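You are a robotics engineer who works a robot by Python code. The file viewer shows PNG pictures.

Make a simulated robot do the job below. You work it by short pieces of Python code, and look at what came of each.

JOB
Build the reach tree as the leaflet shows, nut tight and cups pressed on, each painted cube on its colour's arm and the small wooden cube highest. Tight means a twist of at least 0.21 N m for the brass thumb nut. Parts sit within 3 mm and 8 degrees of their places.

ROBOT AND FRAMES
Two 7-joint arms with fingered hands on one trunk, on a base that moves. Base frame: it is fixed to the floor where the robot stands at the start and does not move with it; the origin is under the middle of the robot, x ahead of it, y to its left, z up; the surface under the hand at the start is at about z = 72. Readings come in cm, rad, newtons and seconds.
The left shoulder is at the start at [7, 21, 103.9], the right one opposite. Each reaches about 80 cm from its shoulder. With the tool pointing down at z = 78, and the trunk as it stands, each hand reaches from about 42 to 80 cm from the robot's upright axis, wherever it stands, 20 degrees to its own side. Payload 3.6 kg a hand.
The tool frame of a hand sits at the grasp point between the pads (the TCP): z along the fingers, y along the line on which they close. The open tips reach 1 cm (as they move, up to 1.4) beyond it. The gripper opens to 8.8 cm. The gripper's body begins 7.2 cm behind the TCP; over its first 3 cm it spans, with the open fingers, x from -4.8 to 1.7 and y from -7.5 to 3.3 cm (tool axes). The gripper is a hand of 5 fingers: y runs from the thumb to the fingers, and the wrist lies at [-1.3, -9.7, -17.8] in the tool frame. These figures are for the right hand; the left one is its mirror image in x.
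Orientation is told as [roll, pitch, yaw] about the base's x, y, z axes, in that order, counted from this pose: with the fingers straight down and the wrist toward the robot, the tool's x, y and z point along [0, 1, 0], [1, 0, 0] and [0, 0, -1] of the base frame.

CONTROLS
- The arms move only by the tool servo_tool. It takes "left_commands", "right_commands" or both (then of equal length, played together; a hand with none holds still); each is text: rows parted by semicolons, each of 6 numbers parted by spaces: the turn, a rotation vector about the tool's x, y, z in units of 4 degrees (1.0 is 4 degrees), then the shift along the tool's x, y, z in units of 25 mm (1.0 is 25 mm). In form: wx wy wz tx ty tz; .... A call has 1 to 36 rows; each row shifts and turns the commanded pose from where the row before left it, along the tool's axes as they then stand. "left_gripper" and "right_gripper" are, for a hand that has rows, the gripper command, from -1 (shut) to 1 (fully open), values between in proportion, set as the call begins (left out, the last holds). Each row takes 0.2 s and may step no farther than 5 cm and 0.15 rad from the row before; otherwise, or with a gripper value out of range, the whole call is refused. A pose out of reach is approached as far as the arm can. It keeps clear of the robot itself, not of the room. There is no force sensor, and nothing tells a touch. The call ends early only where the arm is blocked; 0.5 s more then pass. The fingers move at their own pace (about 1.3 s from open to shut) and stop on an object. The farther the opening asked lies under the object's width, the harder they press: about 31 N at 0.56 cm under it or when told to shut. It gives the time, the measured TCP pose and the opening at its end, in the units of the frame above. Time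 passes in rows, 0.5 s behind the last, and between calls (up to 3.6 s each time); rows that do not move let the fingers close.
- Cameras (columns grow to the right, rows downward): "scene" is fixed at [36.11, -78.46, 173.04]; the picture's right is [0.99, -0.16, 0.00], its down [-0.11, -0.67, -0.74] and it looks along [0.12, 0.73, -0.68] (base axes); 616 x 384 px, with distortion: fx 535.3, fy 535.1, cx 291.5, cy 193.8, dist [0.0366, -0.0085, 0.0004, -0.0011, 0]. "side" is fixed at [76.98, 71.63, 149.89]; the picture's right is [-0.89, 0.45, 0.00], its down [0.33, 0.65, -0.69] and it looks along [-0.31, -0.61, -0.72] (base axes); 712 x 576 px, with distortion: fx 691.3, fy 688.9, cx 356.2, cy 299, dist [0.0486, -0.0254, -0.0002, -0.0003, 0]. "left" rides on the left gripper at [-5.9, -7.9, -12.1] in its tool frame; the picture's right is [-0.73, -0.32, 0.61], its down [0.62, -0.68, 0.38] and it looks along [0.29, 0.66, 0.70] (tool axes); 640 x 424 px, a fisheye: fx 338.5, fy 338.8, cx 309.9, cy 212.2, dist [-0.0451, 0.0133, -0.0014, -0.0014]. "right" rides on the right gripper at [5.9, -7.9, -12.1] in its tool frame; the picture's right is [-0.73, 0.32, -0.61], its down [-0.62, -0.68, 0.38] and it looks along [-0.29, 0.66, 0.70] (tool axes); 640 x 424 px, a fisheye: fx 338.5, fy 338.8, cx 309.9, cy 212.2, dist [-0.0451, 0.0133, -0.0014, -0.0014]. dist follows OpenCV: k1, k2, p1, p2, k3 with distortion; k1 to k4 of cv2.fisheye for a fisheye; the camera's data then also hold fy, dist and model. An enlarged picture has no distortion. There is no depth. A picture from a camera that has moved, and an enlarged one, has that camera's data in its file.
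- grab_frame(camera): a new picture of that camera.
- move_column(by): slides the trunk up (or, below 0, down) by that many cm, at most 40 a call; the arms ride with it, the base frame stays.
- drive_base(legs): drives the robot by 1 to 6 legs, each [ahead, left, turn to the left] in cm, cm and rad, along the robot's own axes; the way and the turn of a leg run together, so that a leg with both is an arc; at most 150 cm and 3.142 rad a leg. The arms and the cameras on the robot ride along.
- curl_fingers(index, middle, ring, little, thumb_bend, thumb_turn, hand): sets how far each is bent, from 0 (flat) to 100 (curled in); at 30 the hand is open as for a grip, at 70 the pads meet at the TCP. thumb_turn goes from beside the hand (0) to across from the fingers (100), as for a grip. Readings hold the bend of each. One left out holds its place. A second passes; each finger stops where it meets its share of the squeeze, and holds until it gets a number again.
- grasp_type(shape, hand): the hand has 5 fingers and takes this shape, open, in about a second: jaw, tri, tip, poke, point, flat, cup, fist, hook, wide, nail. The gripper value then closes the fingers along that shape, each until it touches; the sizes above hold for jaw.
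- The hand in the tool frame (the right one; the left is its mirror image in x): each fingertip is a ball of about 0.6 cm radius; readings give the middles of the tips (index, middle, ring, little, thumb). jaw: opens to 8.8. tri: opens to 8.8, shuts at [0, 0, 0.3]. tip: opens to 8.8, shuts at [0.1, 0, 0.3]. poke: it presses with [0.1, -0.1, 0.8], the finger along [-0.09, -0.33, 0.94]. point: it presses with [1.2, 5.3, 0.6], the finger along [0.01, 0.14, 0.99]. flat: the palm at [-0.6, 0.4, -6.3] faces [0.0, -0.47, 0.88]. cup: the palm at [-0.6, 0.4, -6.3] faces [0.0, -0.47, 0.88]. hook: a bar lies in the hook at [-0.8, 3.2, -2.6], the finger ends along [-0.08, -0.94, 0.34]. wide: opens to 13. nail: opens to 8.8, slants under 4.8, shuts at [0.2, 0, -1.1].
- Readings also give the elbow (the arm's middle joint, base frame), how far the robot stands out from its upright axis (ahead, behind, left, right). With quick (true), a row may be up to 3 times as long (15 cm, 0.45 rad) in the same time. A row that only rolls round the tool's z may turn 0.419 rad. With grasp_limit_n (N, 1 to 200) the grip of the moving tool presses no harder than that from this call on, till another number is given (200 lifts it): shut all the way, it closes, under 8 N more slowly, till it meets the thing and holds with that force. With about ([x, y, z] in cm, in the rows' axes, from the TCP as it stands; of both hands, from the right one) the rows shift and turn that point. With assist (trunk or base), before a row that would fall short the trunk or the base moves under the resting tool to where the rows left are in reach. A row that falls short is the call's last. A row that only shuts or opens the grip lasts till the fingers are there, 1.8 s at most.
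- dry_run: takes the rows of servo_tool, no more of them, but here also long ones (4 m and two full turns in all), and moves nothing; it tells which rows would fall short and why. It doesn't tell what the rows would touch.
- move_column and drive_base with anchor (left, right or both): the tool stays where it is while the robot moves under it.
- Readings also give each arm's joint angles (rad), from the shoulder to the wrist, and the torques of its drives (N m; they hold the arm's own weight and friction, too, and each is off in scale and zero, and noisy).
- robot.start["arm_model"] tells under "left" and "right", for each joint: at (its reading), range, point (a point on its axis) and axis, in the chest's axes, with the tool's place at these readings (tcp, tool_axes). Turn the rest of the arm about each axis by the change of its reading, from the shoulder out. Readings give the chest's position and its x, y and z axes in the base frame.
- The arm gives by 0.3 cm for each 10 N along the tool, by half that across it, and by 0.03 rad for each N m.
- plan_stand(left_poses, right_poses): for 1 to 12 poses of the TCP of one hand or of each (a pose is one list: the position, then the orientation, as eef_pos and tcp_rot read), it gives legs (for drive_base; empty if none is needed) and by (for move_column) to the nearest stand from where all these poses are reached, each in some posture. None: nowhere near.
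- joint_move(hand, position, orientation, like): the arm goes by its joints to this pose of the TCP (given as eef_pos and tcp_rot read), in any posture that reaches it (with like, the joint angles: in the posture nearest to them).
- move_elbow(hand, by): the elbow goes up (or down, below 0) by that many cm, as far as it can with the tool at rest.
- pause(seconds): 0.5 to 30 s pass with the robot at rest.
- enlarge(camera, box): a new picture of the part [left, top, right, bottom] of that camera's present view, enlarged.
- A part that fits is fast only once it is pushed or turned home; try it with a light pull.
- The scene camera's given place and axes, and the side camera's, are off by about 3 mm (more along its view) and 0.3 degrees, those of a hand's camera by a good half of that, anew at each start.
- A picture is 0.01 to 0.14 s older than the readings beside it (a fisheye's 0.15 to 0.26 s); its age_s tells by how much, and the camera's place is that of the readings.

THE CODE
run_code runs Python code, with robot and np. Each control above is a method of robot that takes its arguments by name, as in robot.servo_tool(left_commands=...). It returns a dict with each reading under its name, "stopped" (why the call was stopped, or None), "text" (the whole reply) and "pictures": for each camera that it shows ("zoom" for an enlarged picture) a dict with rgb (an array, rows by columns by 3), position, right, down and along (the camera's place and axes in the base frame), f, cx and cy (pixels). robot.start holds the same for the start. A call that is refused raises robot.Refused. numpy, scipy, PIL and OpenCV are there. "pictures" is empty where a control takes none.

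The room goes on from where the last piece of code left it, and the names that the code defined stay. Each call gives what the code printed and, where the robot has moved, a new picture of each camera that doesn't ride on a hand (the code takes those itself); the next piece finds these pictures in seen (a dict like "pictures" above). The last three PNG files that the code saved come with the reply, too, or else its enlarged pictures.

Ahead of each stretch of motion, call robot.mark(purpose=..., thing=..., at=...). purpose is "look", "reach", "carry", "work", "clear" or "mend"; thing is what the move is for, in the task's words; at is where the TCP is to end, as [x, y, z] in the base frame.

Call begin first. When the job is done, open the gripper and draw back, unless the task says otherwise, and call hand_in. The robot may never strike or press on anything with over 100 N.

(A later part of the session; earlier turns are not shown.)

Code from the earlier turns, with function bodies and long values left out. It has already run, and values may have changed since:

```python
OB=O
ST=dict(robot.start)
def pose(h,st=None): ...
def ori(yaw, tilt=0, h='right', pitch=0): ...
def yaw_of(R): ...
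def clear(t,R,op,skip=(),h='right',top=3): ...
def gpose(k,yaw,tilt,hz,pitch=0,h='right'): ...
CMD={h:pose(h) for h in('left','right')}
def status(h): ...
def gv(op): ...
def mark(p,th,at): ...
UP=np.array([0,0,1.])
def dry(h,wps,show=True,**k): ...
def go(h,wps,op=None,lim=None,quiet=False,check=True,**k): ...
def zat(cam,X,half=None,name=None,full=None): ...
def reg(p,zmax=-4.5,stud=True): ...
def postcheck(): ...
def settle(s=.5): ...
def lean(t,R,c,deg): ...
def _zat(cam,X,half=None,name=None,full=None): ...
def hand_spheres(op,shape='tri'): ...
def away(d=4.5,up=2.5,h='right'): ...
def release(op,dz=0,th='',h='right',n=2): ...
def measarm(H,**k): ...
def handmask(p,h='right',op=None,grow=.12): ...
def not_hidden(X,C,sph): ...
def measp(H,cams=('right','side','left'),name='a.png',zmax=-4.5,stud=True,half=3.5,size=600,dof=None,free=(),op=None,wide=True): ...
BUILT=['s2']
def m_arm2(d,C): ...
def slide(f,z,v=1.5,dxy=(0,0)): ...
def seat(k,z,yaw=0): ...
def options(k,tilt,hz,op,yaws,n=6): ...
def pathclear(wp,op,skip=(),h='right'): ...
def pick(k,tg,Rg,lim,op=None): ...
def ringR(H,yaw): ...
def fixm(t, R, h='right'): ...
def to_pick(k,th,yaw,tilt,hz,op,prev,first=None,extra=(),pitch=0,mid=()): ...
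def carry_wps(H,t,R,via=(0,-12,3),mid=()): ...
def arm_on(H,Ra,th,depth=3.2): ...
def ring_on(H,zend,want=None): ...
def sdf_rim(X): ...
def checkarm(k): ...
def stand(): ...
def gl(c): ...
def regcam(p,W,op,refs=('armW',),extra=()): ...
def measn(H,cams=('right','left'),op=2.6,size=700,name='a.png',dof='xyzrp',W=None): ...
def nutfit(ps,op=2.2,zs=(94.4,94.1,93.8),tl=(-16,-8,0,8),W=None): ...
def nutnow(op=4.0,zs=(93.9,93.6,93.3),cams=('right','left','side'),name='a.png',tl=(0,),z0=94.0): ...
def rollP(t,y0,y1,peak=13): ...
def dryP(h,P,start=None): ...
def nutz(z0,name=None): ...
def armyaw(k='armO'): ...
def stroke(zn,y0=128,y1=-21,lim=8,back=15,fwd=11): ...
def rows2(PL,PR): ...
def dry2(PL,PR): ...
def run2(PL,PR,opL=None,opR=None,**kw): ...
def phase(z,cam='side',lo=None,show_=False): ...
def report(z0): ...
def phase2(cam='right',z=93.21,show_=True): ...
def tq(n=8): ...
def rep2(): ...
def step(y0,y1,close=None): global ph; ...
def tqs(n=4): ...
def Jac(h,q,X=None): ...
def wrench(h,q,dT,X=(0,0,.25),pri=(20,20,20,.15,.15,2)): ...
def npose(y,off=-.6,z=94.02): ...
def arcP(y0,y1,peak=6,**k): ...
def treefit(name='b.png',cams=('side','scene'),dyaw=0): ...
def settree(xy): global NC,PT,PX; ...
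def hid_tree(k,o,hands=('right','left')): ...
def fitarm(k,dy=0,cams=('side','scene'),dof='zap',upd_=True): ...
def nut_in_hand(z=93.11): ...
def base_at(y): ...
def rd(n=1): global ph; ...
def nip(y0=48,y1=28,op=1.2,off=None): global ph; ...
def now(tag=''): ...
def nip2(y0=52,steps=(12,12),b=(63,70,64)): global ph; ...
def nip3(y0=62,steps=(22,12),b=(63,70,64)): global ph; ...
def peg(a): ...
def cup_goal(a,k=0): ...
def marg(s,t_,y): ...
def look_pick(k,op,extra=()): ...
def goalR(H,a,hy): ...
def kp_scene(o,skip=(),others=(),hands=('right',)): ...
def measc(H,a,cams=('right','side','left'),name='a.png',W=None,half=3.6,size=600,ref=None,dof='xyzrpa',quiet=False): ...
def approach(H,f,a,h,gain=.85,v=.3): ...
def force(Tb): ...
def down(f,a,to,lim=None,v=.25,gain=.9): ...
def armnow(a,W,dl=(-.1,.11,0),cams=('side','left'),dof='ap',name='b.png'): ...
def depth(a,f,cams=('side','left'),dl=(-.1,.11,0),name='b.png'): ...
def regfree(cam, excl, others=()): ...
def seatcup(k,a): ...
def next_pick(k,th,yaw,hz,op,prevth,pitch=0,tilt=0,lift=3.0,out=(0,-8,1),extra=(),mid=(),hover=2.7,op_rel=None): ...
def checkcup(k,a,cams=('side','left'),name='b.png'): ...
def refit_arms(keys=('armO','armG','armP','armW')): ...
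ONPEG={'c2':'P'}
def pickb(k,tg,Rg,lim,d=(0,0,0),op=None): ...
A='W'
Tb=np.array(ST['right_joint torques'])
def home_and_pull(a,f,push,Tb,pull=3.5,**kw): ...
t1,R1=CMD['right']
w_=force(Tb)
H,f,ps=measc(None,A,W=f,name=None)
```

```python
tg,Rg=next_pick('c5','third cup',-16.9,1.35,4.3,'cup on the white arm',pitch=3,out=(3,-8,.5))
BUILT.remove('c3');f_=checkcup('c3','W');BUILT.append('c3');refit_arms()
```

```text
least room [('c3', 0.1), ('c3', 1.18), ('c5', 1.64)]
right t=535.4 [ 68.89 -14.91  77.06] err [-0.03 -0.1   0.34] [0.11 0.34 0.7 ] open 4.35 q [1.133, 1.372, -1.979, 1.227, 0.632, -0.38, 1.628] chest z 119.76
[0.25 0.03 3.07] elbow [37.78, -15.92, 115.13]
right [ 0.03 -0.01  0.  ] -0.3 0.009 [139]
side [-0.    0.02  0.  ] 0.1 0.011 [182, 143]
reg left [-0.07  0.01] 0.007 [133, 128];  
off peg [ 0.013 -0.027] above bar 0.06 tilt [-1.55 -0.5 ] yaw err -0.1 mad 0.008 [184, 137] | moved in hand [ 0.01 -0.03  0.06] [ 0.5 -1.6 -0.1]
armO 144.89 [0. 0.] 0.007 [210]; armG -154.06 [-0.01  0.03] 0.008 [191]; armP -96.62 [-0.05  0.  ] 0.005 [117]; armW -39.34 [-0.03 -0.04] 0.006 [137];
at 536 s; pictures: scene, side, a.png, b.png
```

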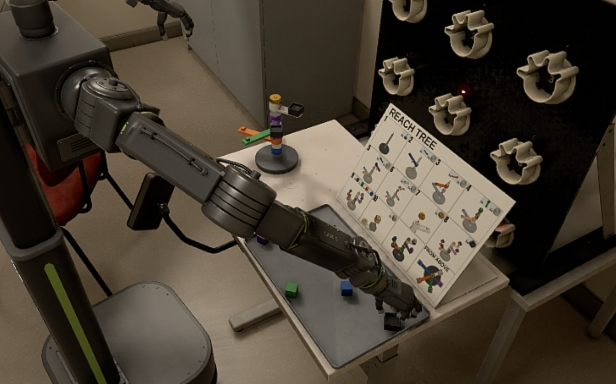

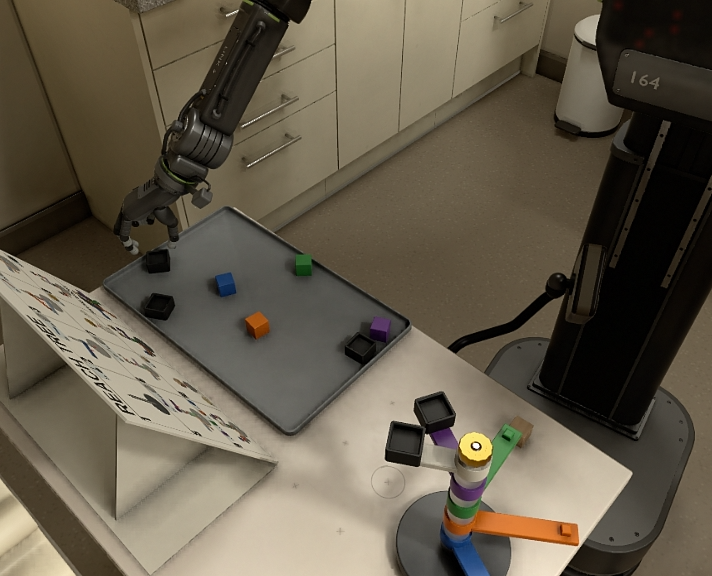

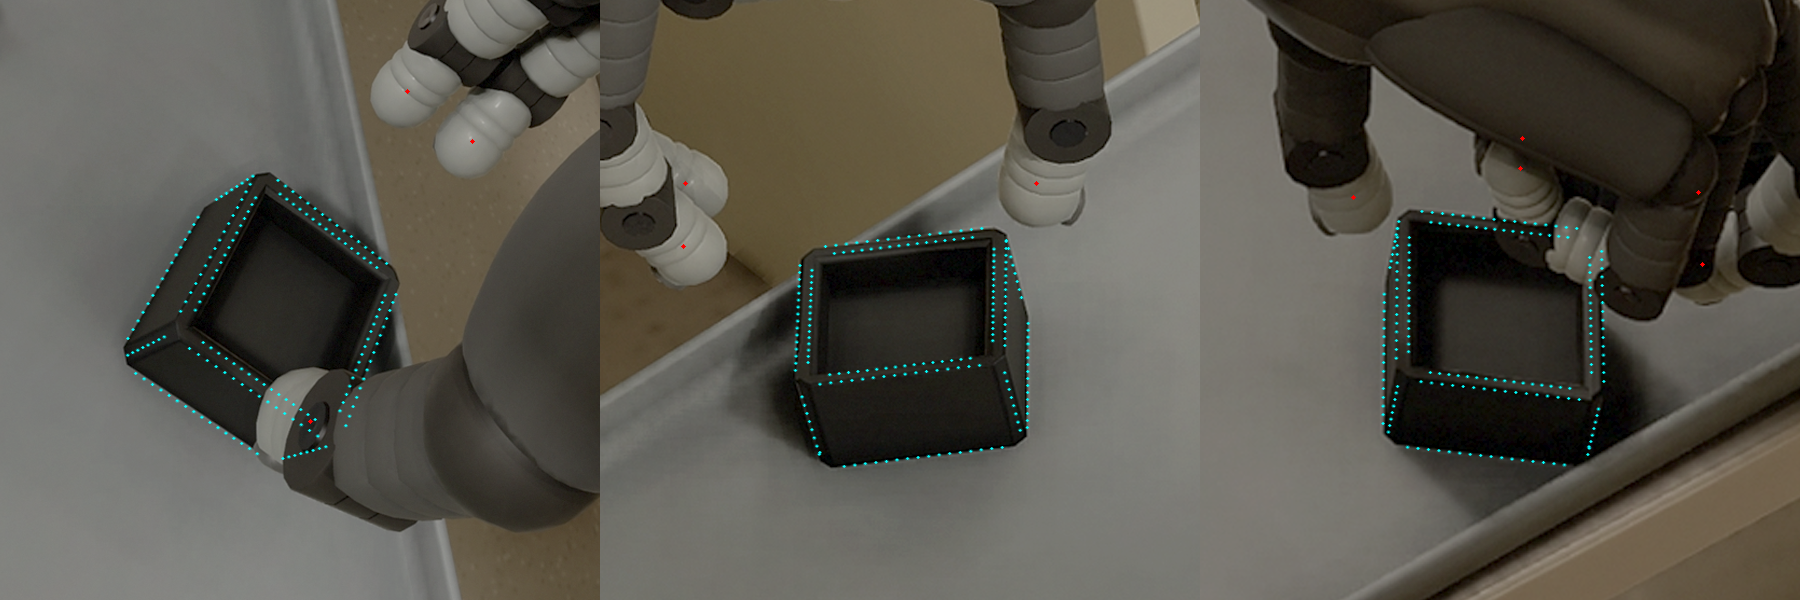

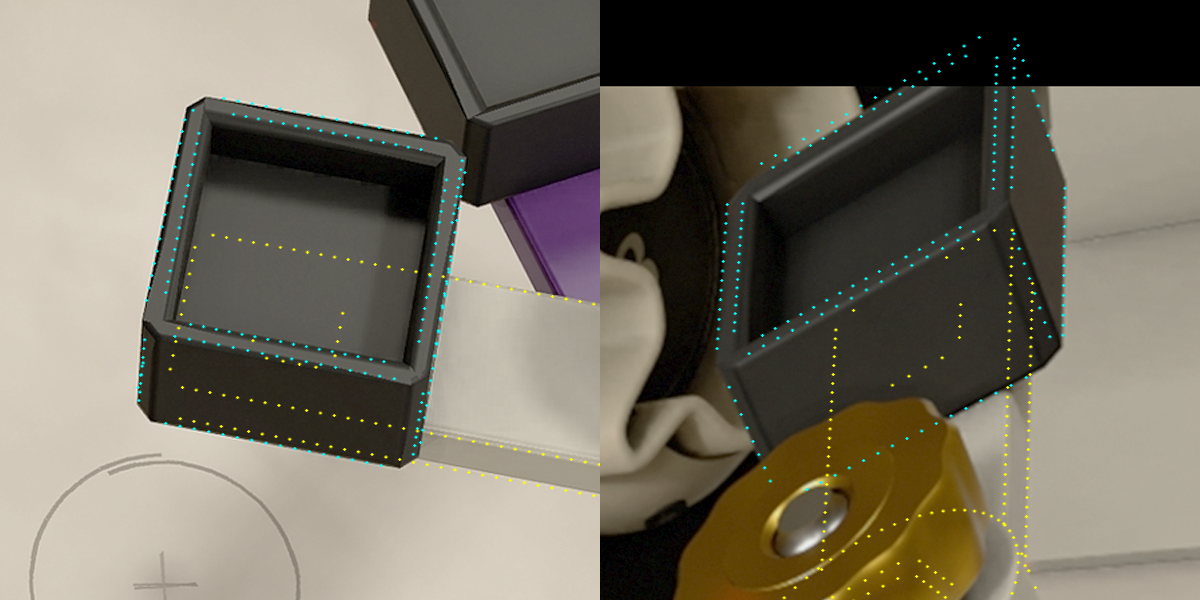

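```python
for c,a in ONPEG.items():
    BUILT.remove(c);f_=checkcup(c,a,cams=('side','scene'),name='b.png');BUILT.append(c)
mark('reach','third cup',tg);H=pickb('c5',tg,Rg,9,(-.08,0,0))
A='G';wp=carry_wps(H,peg(A)+[0,0,1.25],goalR(H,A,26),via=(-3,-7,4),mid=[(np.array([44,20,89.]),ori(15,0))])
print([w[0].round(1) for w in wp]);pathclear(wp,2.9,['c5']);print(dry('right',wp))
```

```text
off peg [-0.011 -0.012] above bar 0.01 tilt [0.01 0.12] yaw err -1.0 mad 0.01 [176, 188] | moved in hand [-0.01 -0.01  0.01] [-0.1  0.  -1. ]
 
off peg [ 0.013 -0.021] above bar 0.01 tilt [-0.46  0.54] yaw err 0.5 mad 0.009 [178, 172] | moved in hand [ 0.01 -0.02  0.01] [-0.5 -0.5  0.5]
at grasp [ 0.02 -0.03 -0.21]
right t=538.3 [ 68.73 -14.93  73.93] err [-0.01 -0.1   0.11] [-0.15  0.26  0.45] open 3.14 q [1.016, 1.293, -1.939, 1.136, 0.506, -0.349, 1.796] chest z 119.76
  tips [[0.65, 2.02, 0.31], [-0.83, 1.99, 0.34], [-2.13, -0.52, -4.88], [-2.98, -0.72, -5.34], [0.07, -2.21, 0.18]] [57.0, 57.0, 97.0, 98.0, 55.0, 100.0]
[array([ 68.7, -14.8,  76.8]), array([ 68.7, -14.8,  80.8]), array([44., 20., 89.]), array([40.6, 35.4, 90.7]), array([43.6, 42.4, 90.2]), array([43.6, 42.4, 86.7])]
least room [('rim', 1.06), ('armG', 1.53), ('armG', 2.26)]
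True
at 538 s; pictures: scene, side, b.png
```

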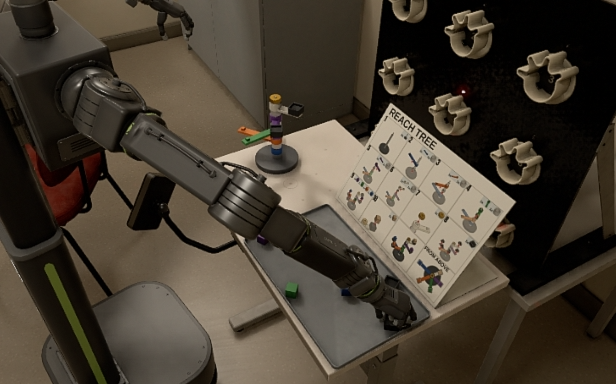

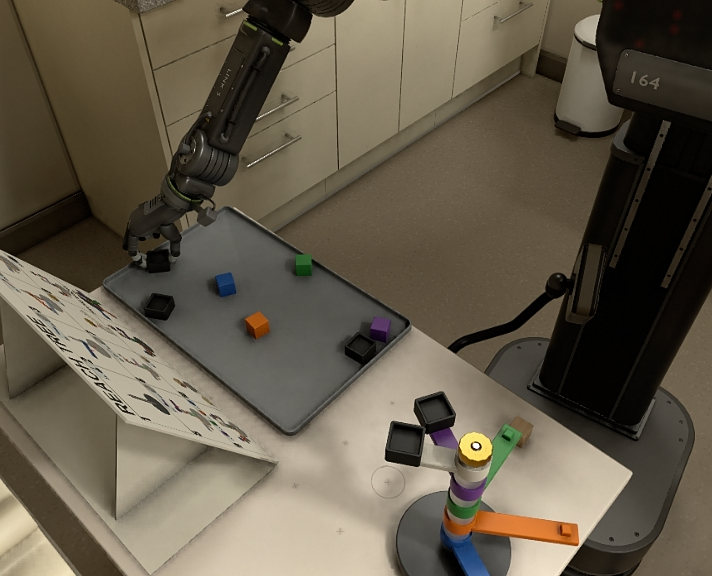

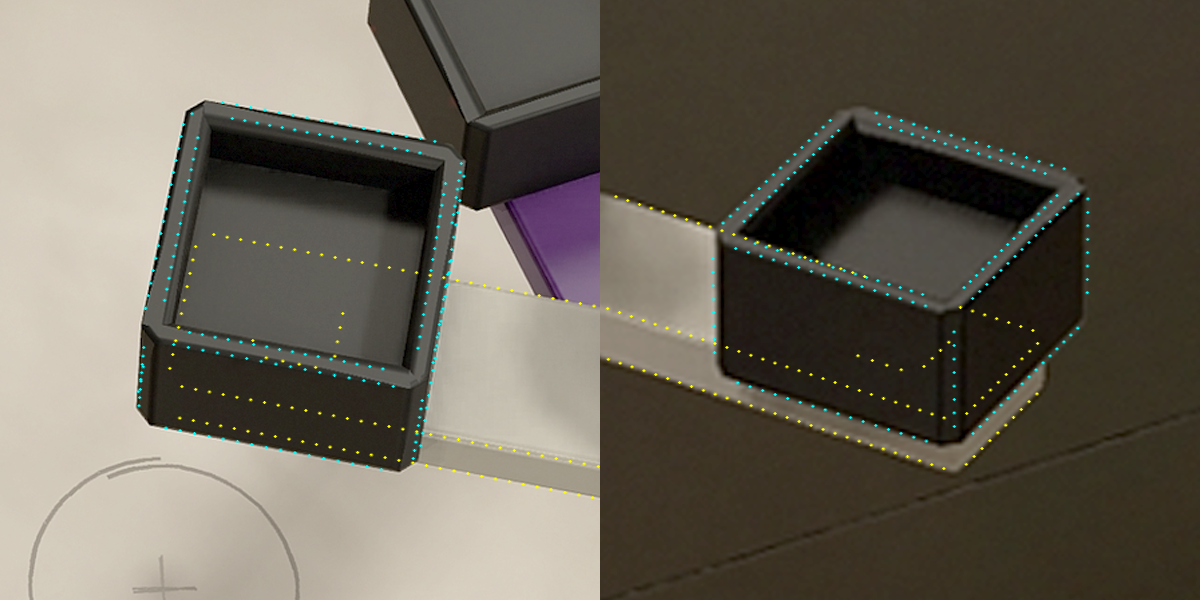

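```python
mark('carry','cup for the green arm',wp[-1][0])
go('right',wp);settle();print(ST['right_elbow']);H,f,ps=measc(H,A);Tb0=np.array(ST['right_joint torques'])
```

```text
right t=544.5 [43.17 42.16 86.87] err [-0.47 -0.22  0.12] [-0.21  0.24  0.59] open 2.89 q [1.709, 0.251, -2.241, 1.957, 0.703, -1.215, 2.14] chest z 119.41
[45.72, 15.99, 121.69]
reg right [-0.05 -0.09] 0.007 [55, 119]; reg left [-0.06  0.02] 0.009 [66, 151];  
off peg [-0.179 -0.087] above bar 1.25 tilt [-0.24 -0.14] yaw err -0.6 mad 0.01 [114, 76, 148] | moved in hand [ 0.01  0.02 -0.14] [ 0.2 -0.2 -0.7]
at 545 s; pictures: scene, side, a.png
```

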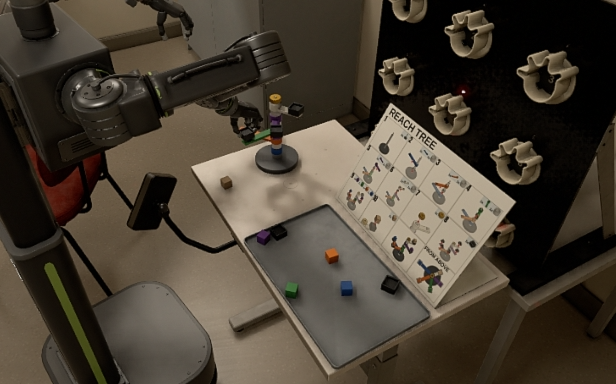

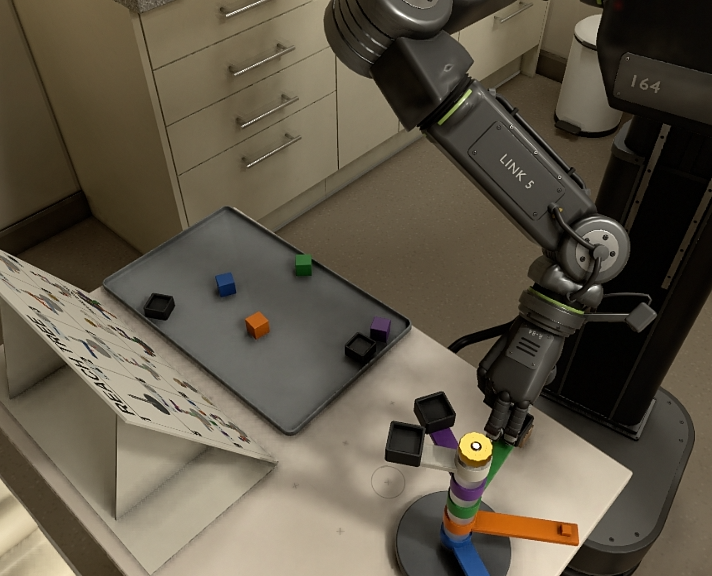

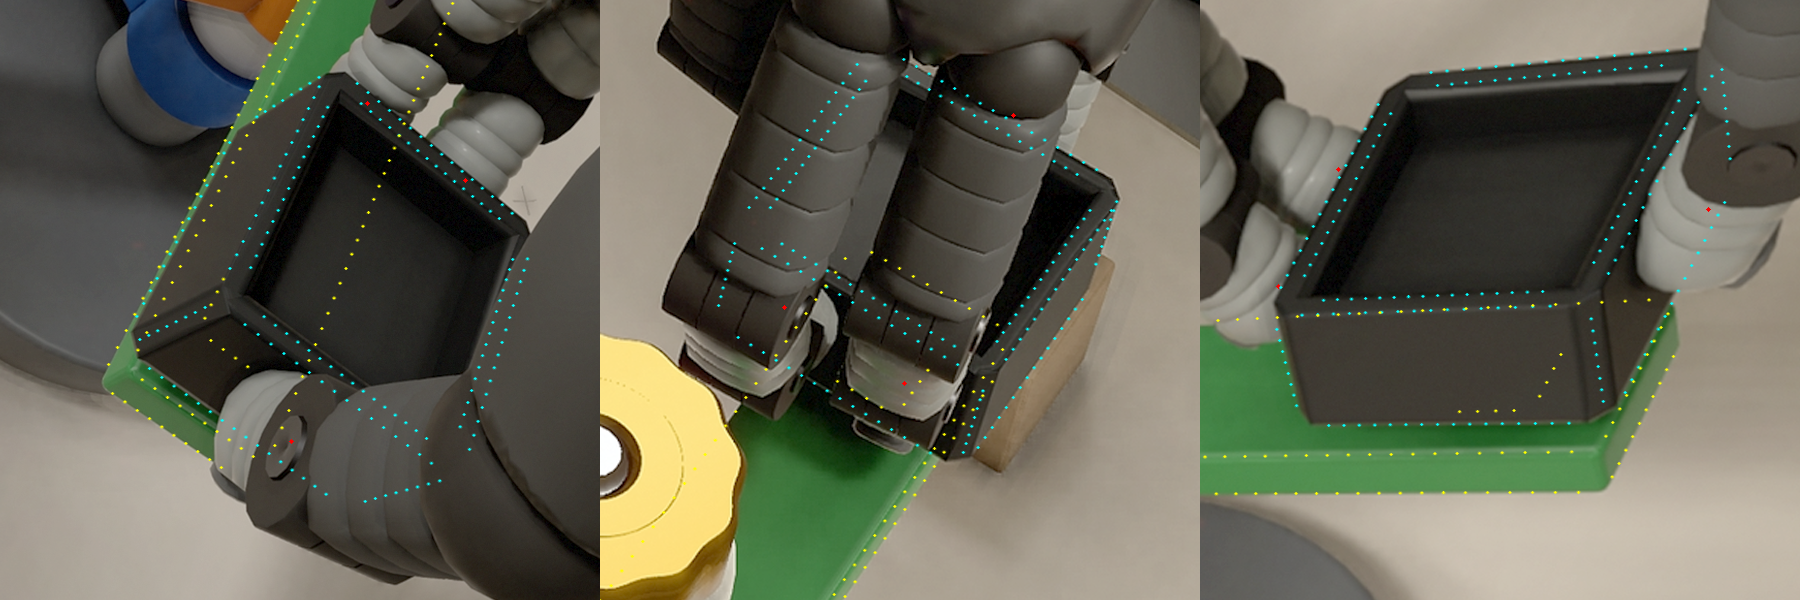

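```python
def start_cup(H,f,a,th,cams=('right','side','left')):
    global Tb
    approach(H,f,a,.92,gain=.85);H,f,ps=measc(H,a,cams=cams,name=None);Tb=np.array(ST['right_joint torques'])
    e=f['t']-peg(a);assert np.linalg.norm(e[:2])<.2 and e[2]>.55
    mark('work','press the cup onto the '+th,peg(a)+[0,0,1.45])
    t1,R1=CMD['right'];t1=t1-np.r_[.75*e[:2],0]
    go('right',[(t1-.05*UP,R1,.12),(t1-(e[2]-.08)*UP,R1,.25)],lim=16,quiet=True);force(Tb);settle();force(Tb)
    return measc(H,a,cams=cams)
H,f,ps=start_cup(H,f,A,'green arm')
```

```text
reg right [0.01 0.  ] 0.007 [35, 99]; reg left [-0.05  0.03] 0.012 [67, 156];  
off peg [-0.027 -0.051] above bar 0.91 tilt [-0.19 -0.15] yaw err -0.3 mad 0.01 [115, 75, 144] | moved in hand [-0.04 -0.09 -0.04] [ 0.   0.1 -0.1]
force on the cup [ 0.9 -0.8  0.3] op 2.67
force on the cup [ 1.  -0.6  0.4] op 2.67
reg right [ 0.08 -0.11] 0.012 [26, 91]; reg left [0.   0.03] 0.012 [42, 135];  
off peg [ 0.004 -0.036] above bar 0.08 tilt [-1.4  -1.19] yaw err 1.8 mad 0.011 [108, 74, 141] | moved in hand [-0.06  0.08  0.05] [ 1.  -1.3  2.1]
at 548 s; pictures: scene, side, a.png
```

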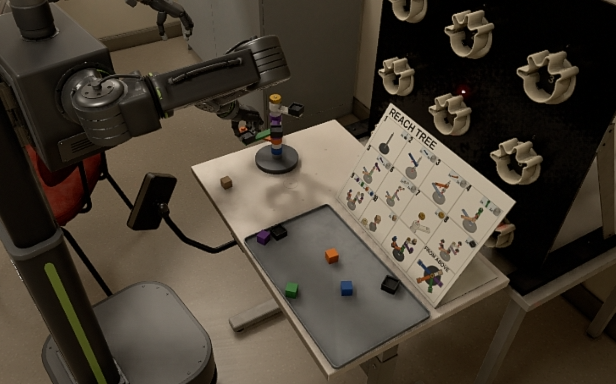

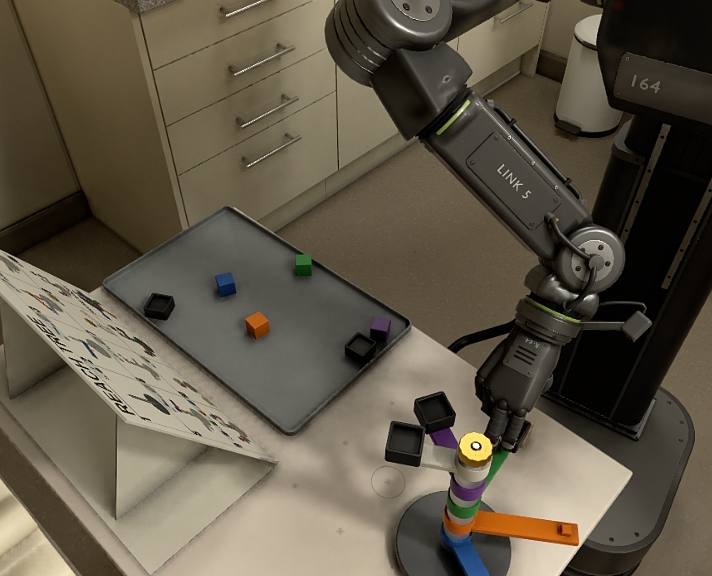

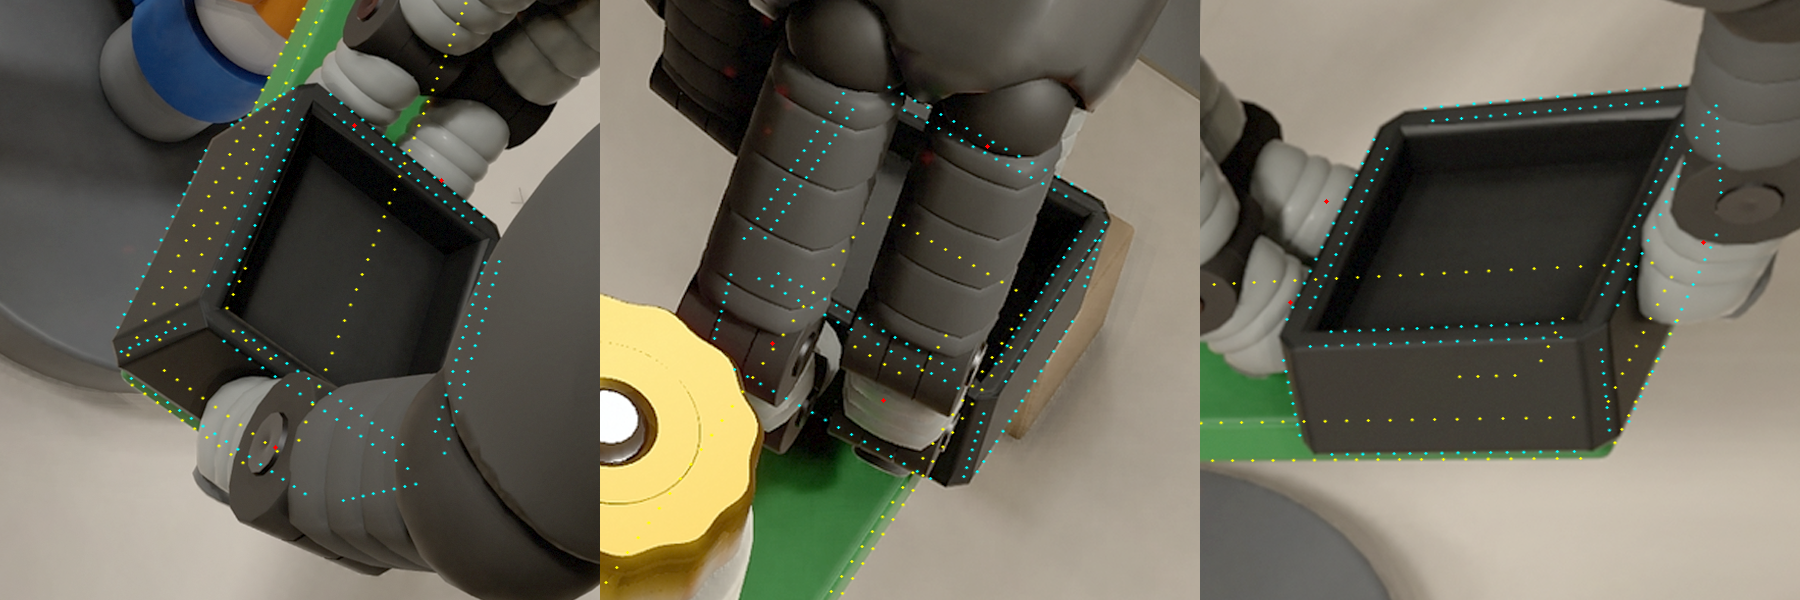

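```python
def home_and_pull(a,f,push,Tb,pull=3.5,k_=20,**kw):
    t1,R1=CMD['right'];go('right',[(t1-push*UP,R1,.25)],quiet=True);w_=force(Tb)
    if w_[2]>-9:
        t1,R1=CMD['right'];go('right',[(t1-(12+w_[2])/k_*UP,R1,.25)],quiet=True);w_=force(Tb)
    t1,R1=CMD['right'];mark('work','light pull on the cup',pose('right')[0]+[0,0,.3])
    go('right',[(t1+(pull-w_[2])/k_*UP,R1,.3)],quiet=True);force(Tb);settle();w_=force(Tb)
    return measc(None,a,W=dict(f,t=peg(a)+[0,0,.02]),**kw)+(w_,)
H,f,ps,w_=home_and_pull(A,f,.65,Tb)
```

```text
force on the cup [ 0.6 -0.  -7.3] op 2.74
force on the cup [  0.9   2.1 -10.1] op 2.73
force on the cup [-1.5  0.5  4.1] op 2.63
force on the cup [-1.8  0.3  3.3] op 2.63
reg right [-0.08 -0.09] 0.020 [7, 70]; reg left [-0.15  0.03] 0.016 [34, 139];  
off peg [-0.052  0.077] above bar 0.1 tilt [0.08 0.01] yaw err 0.7 mad 0.013 [97, 74, 146] | moved in hand [-0.05  0.08  0.08] [-1.2  1.5 -1.1]
at 551 s; pictures: scene, side, a.png
```

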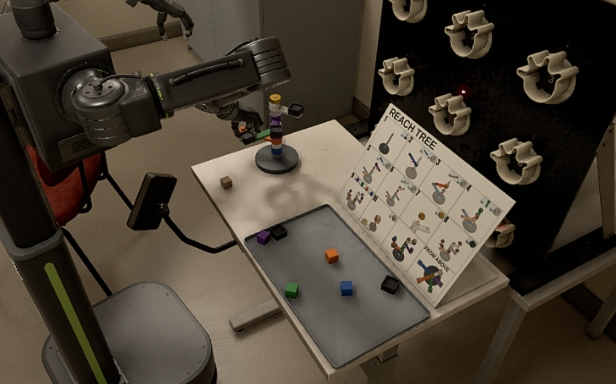

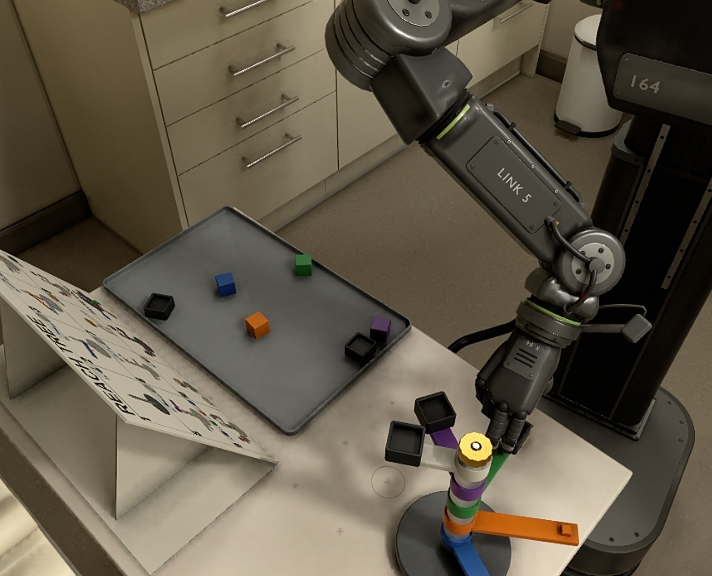

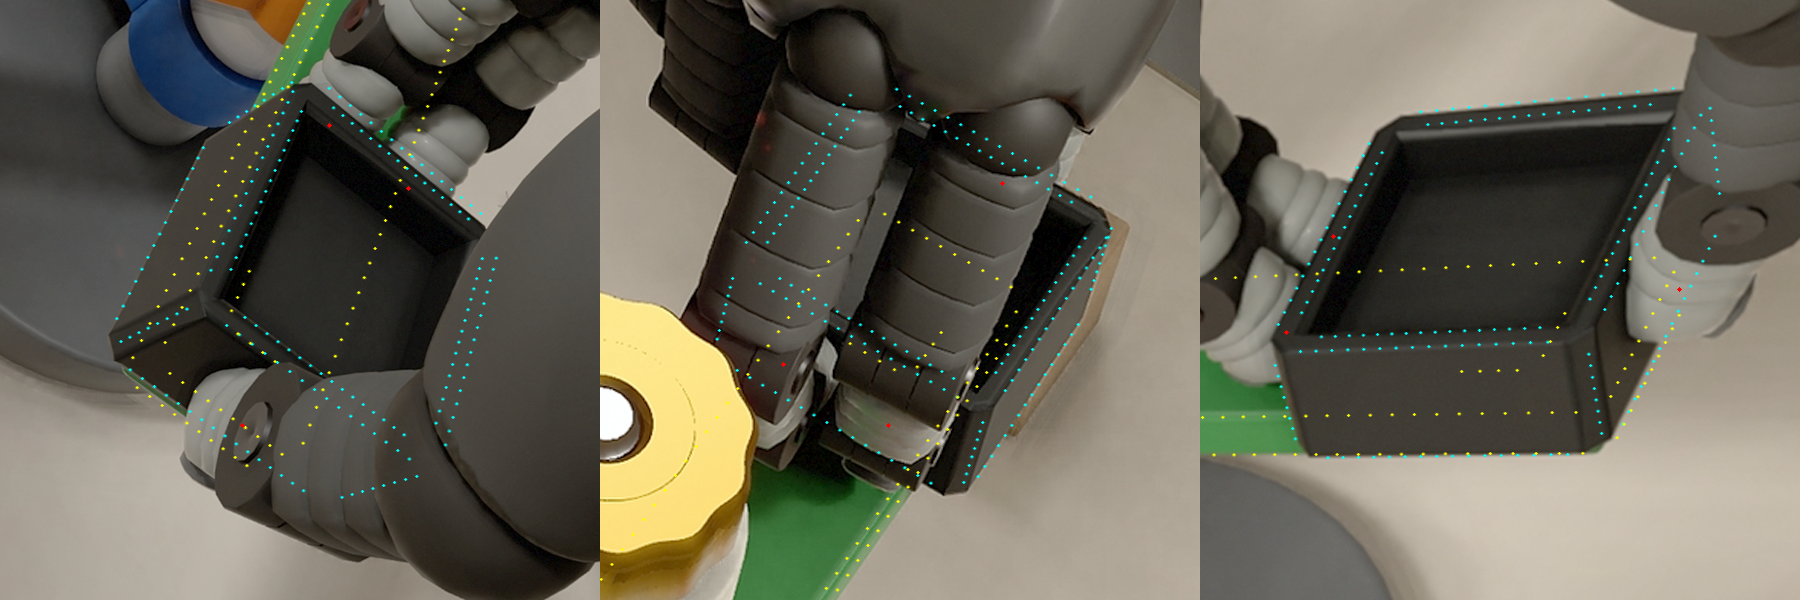

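```python
import inspect
names=[n for n,v in globals().items() if callable(v) and hasattr(v,'__code__')]
print(names)
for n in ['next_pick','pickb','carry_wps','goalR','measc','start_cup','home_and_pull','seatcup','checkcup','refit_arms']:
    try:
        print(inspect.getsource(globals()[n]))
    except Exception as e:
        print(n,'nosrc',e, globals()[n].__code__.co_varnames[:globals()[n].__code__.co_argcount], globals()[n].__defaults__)
status()
print(ONPEG,BUILT)
```

```text
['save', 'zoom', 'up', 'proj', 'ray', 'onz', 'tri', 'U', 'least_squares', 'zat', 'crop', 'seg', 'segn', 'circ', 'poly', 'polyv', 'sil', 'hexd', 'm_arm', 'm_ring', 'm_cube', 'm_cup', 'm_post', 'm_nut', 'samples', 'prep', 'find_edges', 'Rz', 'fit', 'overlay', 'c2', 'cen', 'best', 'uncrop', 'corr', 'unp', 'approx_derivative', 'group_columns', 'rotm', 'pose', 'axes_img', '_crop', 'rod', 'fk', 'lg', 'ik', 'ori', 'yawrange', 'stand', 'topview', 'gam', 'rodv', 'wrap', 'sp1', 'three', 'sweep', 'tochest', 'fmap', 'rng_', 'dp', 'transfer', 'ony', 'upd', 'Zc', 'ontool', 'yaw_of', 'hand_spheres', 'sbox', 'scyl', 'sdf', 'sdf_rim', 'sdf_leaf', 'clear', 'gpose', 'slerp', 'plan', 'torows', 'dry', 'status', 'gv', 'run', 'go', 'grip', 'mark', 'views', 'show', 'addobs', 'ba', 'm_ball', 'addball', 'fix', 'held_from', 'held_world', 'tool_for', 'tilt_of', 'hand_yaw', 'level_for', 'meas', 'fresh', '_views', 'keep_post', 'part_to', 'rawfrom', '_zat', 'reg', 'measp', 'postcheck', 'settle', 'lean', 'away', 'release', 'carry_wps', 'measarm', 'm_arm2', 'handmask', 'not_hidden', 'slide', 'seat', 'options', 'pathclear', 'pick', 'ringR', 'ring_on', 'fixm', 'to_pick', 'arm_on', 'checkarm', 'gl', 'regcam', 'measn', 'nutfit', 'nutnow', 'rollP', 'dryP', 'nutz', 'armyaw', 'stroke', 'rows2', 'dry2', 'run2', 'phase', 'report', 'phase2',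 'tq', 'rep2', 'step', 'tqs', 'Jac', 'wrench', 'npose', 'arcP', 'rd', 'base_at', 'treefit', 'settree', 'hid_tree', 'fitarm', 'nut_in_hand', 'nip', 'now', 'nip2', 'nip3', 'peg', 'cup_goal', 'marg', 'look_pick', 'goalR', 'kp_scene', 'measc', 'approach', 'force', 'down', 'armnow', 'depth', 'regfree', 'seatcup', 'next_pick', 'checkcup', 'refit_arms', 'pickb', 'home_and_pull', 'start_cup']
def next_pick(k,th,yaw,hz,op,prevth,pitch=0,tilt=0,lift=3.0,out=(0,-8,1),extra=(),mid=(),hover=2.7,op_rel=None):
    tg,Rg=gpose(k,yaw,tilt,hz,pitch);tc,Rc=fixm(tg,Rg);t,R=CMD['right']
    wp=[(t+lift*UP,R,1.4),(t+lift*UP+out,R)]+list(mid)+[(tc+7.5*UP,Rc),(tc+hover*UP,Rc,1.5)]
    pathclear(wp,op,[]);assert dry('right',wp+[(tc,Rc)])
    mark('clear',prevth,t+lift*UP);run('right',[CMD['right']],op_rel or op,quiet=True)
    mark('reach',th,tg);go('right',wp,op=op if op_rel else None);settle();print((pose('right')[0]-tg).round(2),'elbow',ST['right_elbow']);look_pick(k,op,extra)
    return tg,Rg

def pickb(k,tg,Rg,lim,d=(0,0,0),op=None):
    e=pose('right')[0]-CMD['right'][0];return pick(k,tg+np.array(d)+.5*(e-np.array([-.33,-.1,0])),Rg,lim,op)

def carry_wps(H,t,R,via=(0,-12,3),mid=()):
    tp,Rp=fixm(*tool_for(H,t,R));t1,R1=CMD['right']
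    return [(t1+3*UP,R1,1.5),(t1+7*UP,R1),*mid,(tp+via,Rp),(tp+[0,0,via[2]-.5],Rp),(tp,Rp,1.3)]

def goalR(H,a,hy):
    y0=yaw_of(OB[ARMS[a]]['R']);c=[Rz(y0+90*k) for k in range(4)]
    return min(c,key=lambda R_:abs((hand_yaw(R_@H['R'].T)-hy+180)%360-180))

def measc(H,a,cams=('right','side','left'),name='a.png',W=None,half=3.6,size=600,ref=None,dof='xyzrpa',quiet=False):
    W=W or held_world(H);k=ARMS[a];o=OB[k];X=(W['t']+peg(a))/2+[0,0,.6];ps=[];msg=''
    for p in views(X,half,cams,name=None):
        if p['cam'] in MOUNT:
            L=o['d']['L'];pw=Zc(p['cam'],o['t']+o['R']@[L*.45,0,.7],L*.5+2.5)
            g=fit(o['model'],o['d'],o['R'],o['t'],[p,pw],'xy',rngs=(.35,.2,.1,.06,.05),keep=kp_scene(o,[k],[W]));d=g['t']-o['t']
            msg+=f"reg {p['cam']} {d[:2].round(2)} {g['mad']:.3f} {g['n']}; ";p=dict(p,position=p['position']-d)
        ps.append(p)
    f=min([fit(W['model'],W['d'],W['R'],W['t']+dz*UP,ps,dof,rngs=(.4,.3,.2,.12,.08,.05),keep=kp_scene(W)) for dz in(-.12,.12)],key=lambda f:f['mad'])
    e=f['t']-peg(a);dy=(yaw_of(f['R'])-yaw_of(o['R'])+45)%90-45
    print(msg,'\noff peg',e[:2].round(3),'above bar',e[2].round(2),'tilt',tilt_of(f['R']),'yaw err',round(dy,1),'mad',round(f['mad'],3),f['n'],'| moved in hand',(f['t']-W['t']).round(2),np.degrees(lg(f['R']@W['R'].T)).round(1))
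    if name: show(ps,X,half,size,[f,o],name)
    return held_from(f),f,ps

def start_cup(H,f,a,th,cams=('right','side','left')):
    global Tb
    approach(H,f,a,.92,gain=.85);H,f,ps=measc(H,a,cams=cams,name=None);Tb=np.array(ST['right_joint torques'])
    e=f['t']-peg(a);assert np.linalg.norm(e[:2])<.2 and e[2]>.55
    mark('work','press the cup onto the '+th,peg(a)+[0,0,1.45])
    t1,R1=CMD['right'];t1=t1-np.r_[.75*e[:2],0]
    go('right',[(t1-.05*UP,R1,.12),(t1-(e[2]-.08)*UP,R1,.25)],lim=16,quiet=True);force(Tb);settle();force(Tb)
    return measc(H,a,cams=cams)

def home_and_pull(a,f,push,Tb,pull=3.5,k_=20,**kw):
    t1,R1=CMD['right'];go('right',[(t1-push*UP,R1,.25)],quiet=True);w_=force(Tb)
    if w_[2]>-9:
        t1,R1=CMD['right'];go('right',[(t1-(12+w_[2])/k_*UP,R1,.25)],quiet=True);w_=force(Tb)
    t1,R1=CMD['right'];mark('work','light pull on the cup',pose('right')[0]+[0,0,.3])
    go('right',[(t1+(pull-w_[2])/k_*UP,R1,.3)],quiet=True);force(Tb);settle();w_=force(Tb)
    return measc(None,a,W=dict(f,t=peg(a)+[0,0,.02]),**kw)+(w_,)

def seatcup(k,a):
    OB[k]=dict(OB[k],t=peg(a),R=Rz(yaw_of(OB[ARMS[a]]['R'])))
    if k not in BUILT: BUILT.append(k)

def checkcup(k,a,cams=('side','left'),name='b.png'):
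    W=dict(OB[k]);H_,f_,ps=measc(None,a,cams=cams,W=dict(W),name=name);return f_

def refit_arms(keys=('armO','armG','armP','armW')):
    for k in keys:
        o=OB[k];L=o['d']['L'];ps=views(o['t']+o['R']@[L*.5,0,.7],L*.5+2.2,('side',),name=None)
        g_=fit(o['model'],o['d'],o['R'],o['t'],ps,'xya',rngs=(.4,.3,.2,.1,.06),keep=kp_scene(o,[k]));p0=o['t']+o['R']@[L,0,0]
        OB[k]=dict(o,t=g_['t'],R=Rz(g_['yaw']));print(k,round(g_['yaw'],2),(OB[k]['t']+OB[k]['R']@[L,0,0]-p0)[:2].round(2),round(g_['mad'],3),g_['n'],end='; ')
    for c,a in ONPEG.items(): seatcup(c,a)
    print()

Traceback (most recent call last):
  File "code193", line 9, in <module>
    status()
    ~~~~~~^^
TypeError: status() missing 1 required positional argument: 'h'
at 551 s; pictures: none, as the robot has not moved
```

```python
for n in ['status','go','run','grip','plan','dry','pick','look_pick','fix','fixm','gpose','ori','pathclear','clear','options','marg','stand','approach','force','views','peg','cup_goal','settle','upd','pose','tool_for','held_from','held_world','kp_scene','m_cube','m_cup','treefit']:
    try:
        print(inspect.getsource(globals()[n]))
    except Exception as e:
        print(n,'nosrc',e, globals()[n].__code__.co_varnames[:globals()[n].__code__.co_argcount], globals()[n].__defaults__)
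print(ONPEG,BUILT)
for k,o in OB.items(): print(k,np.round(o['t'],2),round(yaw_of(o['R']),1),o['d'])
```

```text
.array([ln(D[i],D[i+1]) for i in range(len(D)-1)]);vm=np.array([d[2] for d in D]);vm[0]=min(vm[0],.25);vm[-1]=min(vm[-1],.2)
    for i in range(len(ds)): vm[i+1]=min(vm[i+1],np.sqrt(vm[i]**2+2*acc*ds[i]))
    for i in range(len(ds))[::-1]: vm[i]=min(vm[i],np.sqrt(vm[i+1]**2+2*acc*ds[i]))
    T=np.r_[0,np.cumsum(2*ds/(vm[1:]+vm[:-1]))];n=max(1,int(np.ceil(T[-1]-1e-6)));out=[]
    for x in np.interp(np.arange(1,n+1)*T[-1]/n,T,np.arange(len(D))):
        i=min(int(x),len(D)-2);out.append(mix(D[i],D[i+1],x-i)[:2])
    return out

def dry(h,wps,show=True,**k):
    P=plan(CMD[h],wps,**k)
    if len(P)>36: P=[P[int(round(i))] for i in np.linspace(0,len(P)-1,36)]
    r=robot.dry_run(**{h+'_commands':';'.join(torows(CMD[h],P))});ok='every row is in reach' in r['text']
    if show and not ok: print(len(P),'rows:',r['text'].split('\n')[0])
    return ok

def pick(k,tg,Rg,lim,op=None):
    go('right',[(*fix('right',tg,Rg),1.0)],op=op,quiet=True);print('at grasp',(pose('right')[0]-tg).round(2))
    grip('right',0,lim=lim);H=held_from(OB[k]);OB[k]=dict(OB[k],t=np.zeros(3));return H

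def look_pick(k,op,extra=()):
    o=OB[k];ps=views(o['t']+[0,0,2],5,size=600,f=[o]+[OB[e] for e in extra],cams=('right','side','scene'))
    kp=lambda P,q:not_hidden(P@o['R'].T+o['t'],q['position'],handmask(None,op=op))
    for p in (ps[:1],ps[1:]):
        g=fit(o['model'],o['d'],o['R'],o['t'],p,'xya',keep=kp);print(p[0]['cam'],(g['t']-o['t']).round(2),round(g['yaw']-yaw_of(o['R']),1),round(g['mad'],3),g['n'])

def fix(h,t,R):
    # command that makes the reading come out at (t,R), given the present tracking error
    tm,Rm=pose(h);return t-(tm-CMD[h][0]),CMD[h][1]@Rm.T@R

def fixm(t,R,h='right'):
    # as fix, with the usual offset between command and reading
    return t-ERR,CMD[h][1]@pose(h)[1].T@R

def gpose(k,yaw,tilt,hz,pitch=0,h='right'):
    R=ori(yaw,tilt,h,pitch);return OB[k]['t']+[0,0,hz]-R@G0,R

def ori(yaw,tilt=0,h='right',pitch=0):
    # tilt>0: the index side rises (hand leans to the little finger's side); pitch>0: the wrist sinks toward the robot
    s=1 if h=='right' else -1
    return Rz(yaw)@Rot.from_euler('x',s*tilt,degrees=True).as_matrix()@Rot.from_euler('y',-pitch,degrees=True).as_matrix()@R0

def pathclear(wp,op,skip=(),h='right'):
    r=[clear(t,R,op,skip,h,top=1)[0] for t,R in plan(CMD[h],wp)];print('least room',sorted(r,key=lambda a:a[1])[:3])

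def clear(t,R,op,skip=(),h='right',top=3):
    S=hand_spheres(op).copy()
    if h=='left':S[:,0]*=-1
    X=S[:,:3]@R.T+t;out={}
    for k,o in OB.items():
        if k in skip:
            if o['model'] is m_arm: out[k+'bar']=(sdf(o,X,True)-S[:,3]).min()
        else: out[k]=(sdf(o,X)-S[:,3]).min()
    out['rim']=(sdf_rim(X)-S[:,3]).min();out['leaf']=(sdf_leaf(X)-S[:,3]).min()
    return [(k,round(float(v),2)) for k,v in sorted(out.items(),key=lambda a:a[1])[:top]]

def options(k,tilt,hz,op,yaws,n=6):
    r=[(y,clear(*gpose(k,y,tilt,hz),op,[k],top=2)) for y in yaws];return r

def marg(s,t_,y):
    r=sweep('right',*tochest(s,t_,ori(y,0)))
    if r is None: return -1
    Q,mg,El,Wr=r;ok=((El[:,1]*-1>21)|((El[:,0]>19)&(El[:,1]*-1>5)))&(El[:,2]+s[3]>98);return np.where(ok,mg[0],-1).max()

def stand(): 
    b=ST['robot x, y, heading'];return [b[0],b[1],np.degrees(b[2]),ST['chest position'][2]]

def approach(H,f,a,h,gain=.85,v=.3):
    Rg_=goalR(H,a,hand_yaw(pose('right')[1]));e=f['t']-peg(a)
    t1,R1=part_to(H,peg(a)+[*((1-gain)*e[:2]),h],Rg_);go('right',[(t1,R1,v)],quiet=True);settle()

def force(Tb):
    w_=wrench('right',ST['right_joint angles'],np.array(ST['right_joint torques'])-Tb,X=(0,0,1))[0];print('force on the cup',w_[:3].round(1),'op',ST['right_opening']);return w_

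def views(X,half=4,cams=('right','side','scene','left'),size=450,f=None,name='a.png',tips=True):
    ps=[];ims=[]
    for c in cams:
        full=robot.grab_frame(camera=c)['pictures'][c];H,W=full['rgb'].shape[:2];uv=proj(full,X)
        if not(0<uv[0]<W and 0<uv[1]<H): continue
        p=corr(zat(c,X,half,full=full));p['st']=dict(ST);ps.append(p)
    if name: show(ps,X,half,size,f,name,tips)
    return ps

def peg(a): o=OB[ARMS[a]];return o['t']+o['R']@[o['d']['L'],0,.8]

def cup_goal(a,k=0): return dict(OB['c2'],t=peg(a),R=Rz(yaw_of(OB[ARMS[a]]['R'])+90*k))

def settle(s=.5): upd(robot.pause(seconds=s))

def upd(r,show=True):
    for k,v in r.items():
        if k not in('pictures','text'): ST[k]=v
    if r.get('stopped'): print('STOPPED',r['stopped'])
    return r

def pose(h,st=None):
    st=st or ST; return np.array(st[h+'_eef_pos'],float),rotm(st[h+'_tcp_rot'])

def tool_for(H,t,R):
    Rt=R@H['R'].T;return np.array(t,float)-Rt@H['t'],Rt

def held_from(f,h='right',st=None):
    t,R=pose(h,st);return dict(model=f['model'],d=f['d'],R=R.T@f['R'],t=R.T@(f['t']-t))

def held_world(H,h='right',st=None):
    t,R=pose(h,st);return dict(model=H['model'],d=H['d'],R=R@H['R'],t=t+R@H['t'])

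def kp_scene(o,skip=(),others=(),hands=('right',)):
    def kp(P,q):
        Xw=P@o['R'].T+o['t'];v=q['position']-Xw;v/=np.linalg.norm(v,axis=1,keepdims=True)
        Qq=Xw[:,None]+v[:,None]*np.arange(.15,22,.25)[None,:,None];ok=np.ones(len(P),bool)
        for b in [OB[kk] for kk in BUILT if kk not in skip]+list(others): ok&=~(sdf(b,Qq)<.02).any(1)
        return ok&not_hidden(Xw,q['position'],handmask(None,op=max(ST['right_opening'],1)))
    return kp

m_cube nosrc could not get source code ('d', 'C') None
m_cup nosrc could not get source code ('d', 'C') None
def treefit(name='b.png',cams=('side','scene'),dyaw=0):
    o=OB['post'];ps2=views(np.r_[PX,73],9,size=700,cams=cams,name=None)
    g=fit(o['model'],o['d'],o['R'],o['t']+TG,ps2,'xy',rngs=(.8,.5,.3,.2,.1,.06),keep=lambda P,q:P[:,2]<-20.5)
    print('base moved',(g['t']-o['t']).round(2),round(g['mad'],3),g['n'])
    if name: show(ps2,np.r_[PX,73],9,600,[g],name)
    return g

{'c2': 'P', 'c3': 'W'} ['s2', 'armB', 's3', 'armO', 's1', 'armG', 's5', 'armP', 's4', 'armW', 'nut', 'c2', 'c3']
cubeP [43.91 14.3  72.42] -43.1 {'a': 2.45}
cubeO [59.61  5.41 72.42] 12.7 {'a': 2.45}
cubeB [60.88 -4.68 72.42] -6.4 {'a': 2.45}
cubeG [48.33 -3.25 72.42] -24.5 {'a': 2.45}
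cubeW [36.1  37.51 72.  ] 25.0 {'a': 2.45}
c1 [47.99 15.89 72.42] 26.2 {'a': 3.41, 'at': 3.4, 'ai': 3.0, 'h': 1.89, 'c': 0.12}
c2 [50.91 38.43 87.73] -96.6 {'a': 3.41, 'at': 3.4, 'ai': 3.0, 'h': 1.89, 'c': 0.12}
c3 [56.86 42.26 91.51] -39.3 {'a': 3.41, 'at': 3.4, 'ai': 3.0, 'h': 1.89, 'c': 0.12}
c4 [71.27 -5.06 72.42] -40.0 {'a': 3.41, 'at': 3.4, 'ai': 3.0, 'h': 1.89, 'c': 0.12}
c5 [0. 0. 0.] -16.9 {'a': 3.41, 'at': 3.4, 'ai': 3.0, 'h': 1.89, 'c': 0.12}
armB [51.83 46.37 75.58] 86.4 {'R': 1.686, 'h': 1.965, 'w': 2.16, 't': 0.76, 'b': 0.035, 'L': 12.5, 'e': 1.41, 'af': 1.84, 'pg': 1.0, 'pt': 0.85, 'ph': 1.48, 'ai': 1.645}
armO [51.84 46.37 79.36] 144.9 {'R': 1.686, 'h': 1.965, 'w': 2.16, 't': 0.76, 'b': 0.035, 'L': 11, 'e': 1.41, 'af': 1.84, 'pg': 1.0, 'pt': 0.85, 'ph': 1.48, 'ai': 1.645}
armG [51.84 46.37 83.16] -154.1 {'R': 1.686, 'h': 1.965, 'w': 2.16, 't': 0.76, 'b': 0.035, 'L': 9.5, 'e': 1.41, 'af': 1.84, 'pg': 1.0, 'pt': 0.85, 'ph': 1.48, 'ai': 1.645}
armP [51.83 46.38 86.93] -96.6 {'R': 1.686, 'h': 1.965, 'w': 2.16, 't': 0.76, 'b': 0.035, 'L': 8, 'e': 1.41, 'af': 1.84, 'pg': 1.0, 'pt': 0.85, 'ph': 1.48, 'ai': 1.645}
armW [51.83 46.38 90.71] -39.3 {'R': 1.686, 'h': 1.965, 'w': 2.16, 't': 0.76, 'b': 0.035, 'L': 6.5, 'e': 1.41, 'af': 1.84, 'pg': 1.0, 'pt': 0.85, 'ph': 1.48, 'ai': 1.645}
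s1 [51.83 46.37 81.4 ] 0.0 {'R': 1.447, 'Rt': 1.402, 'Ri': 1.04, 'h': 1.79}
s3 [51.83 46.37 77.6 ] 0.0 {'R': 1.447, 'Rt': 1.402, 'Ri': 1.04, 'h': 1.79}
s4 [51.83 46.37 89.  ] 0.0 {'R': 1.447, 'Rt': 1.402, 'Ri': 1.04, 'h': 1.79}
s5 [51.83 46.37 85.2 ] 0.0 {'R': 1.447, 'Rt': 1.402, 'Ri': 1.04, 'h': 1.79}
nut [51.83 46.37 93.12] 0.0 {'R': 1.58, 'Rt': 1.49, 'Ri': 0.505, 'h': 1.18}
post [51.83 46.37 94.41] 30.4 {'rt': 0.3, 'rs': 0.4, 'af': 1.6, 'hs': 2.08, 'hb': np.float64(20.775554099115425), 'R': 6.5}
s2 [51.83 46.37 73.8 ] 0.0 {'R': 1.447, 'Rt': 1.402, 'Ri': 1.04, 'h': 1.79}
at 551 s; pictures: none, as the robot has not moved
```

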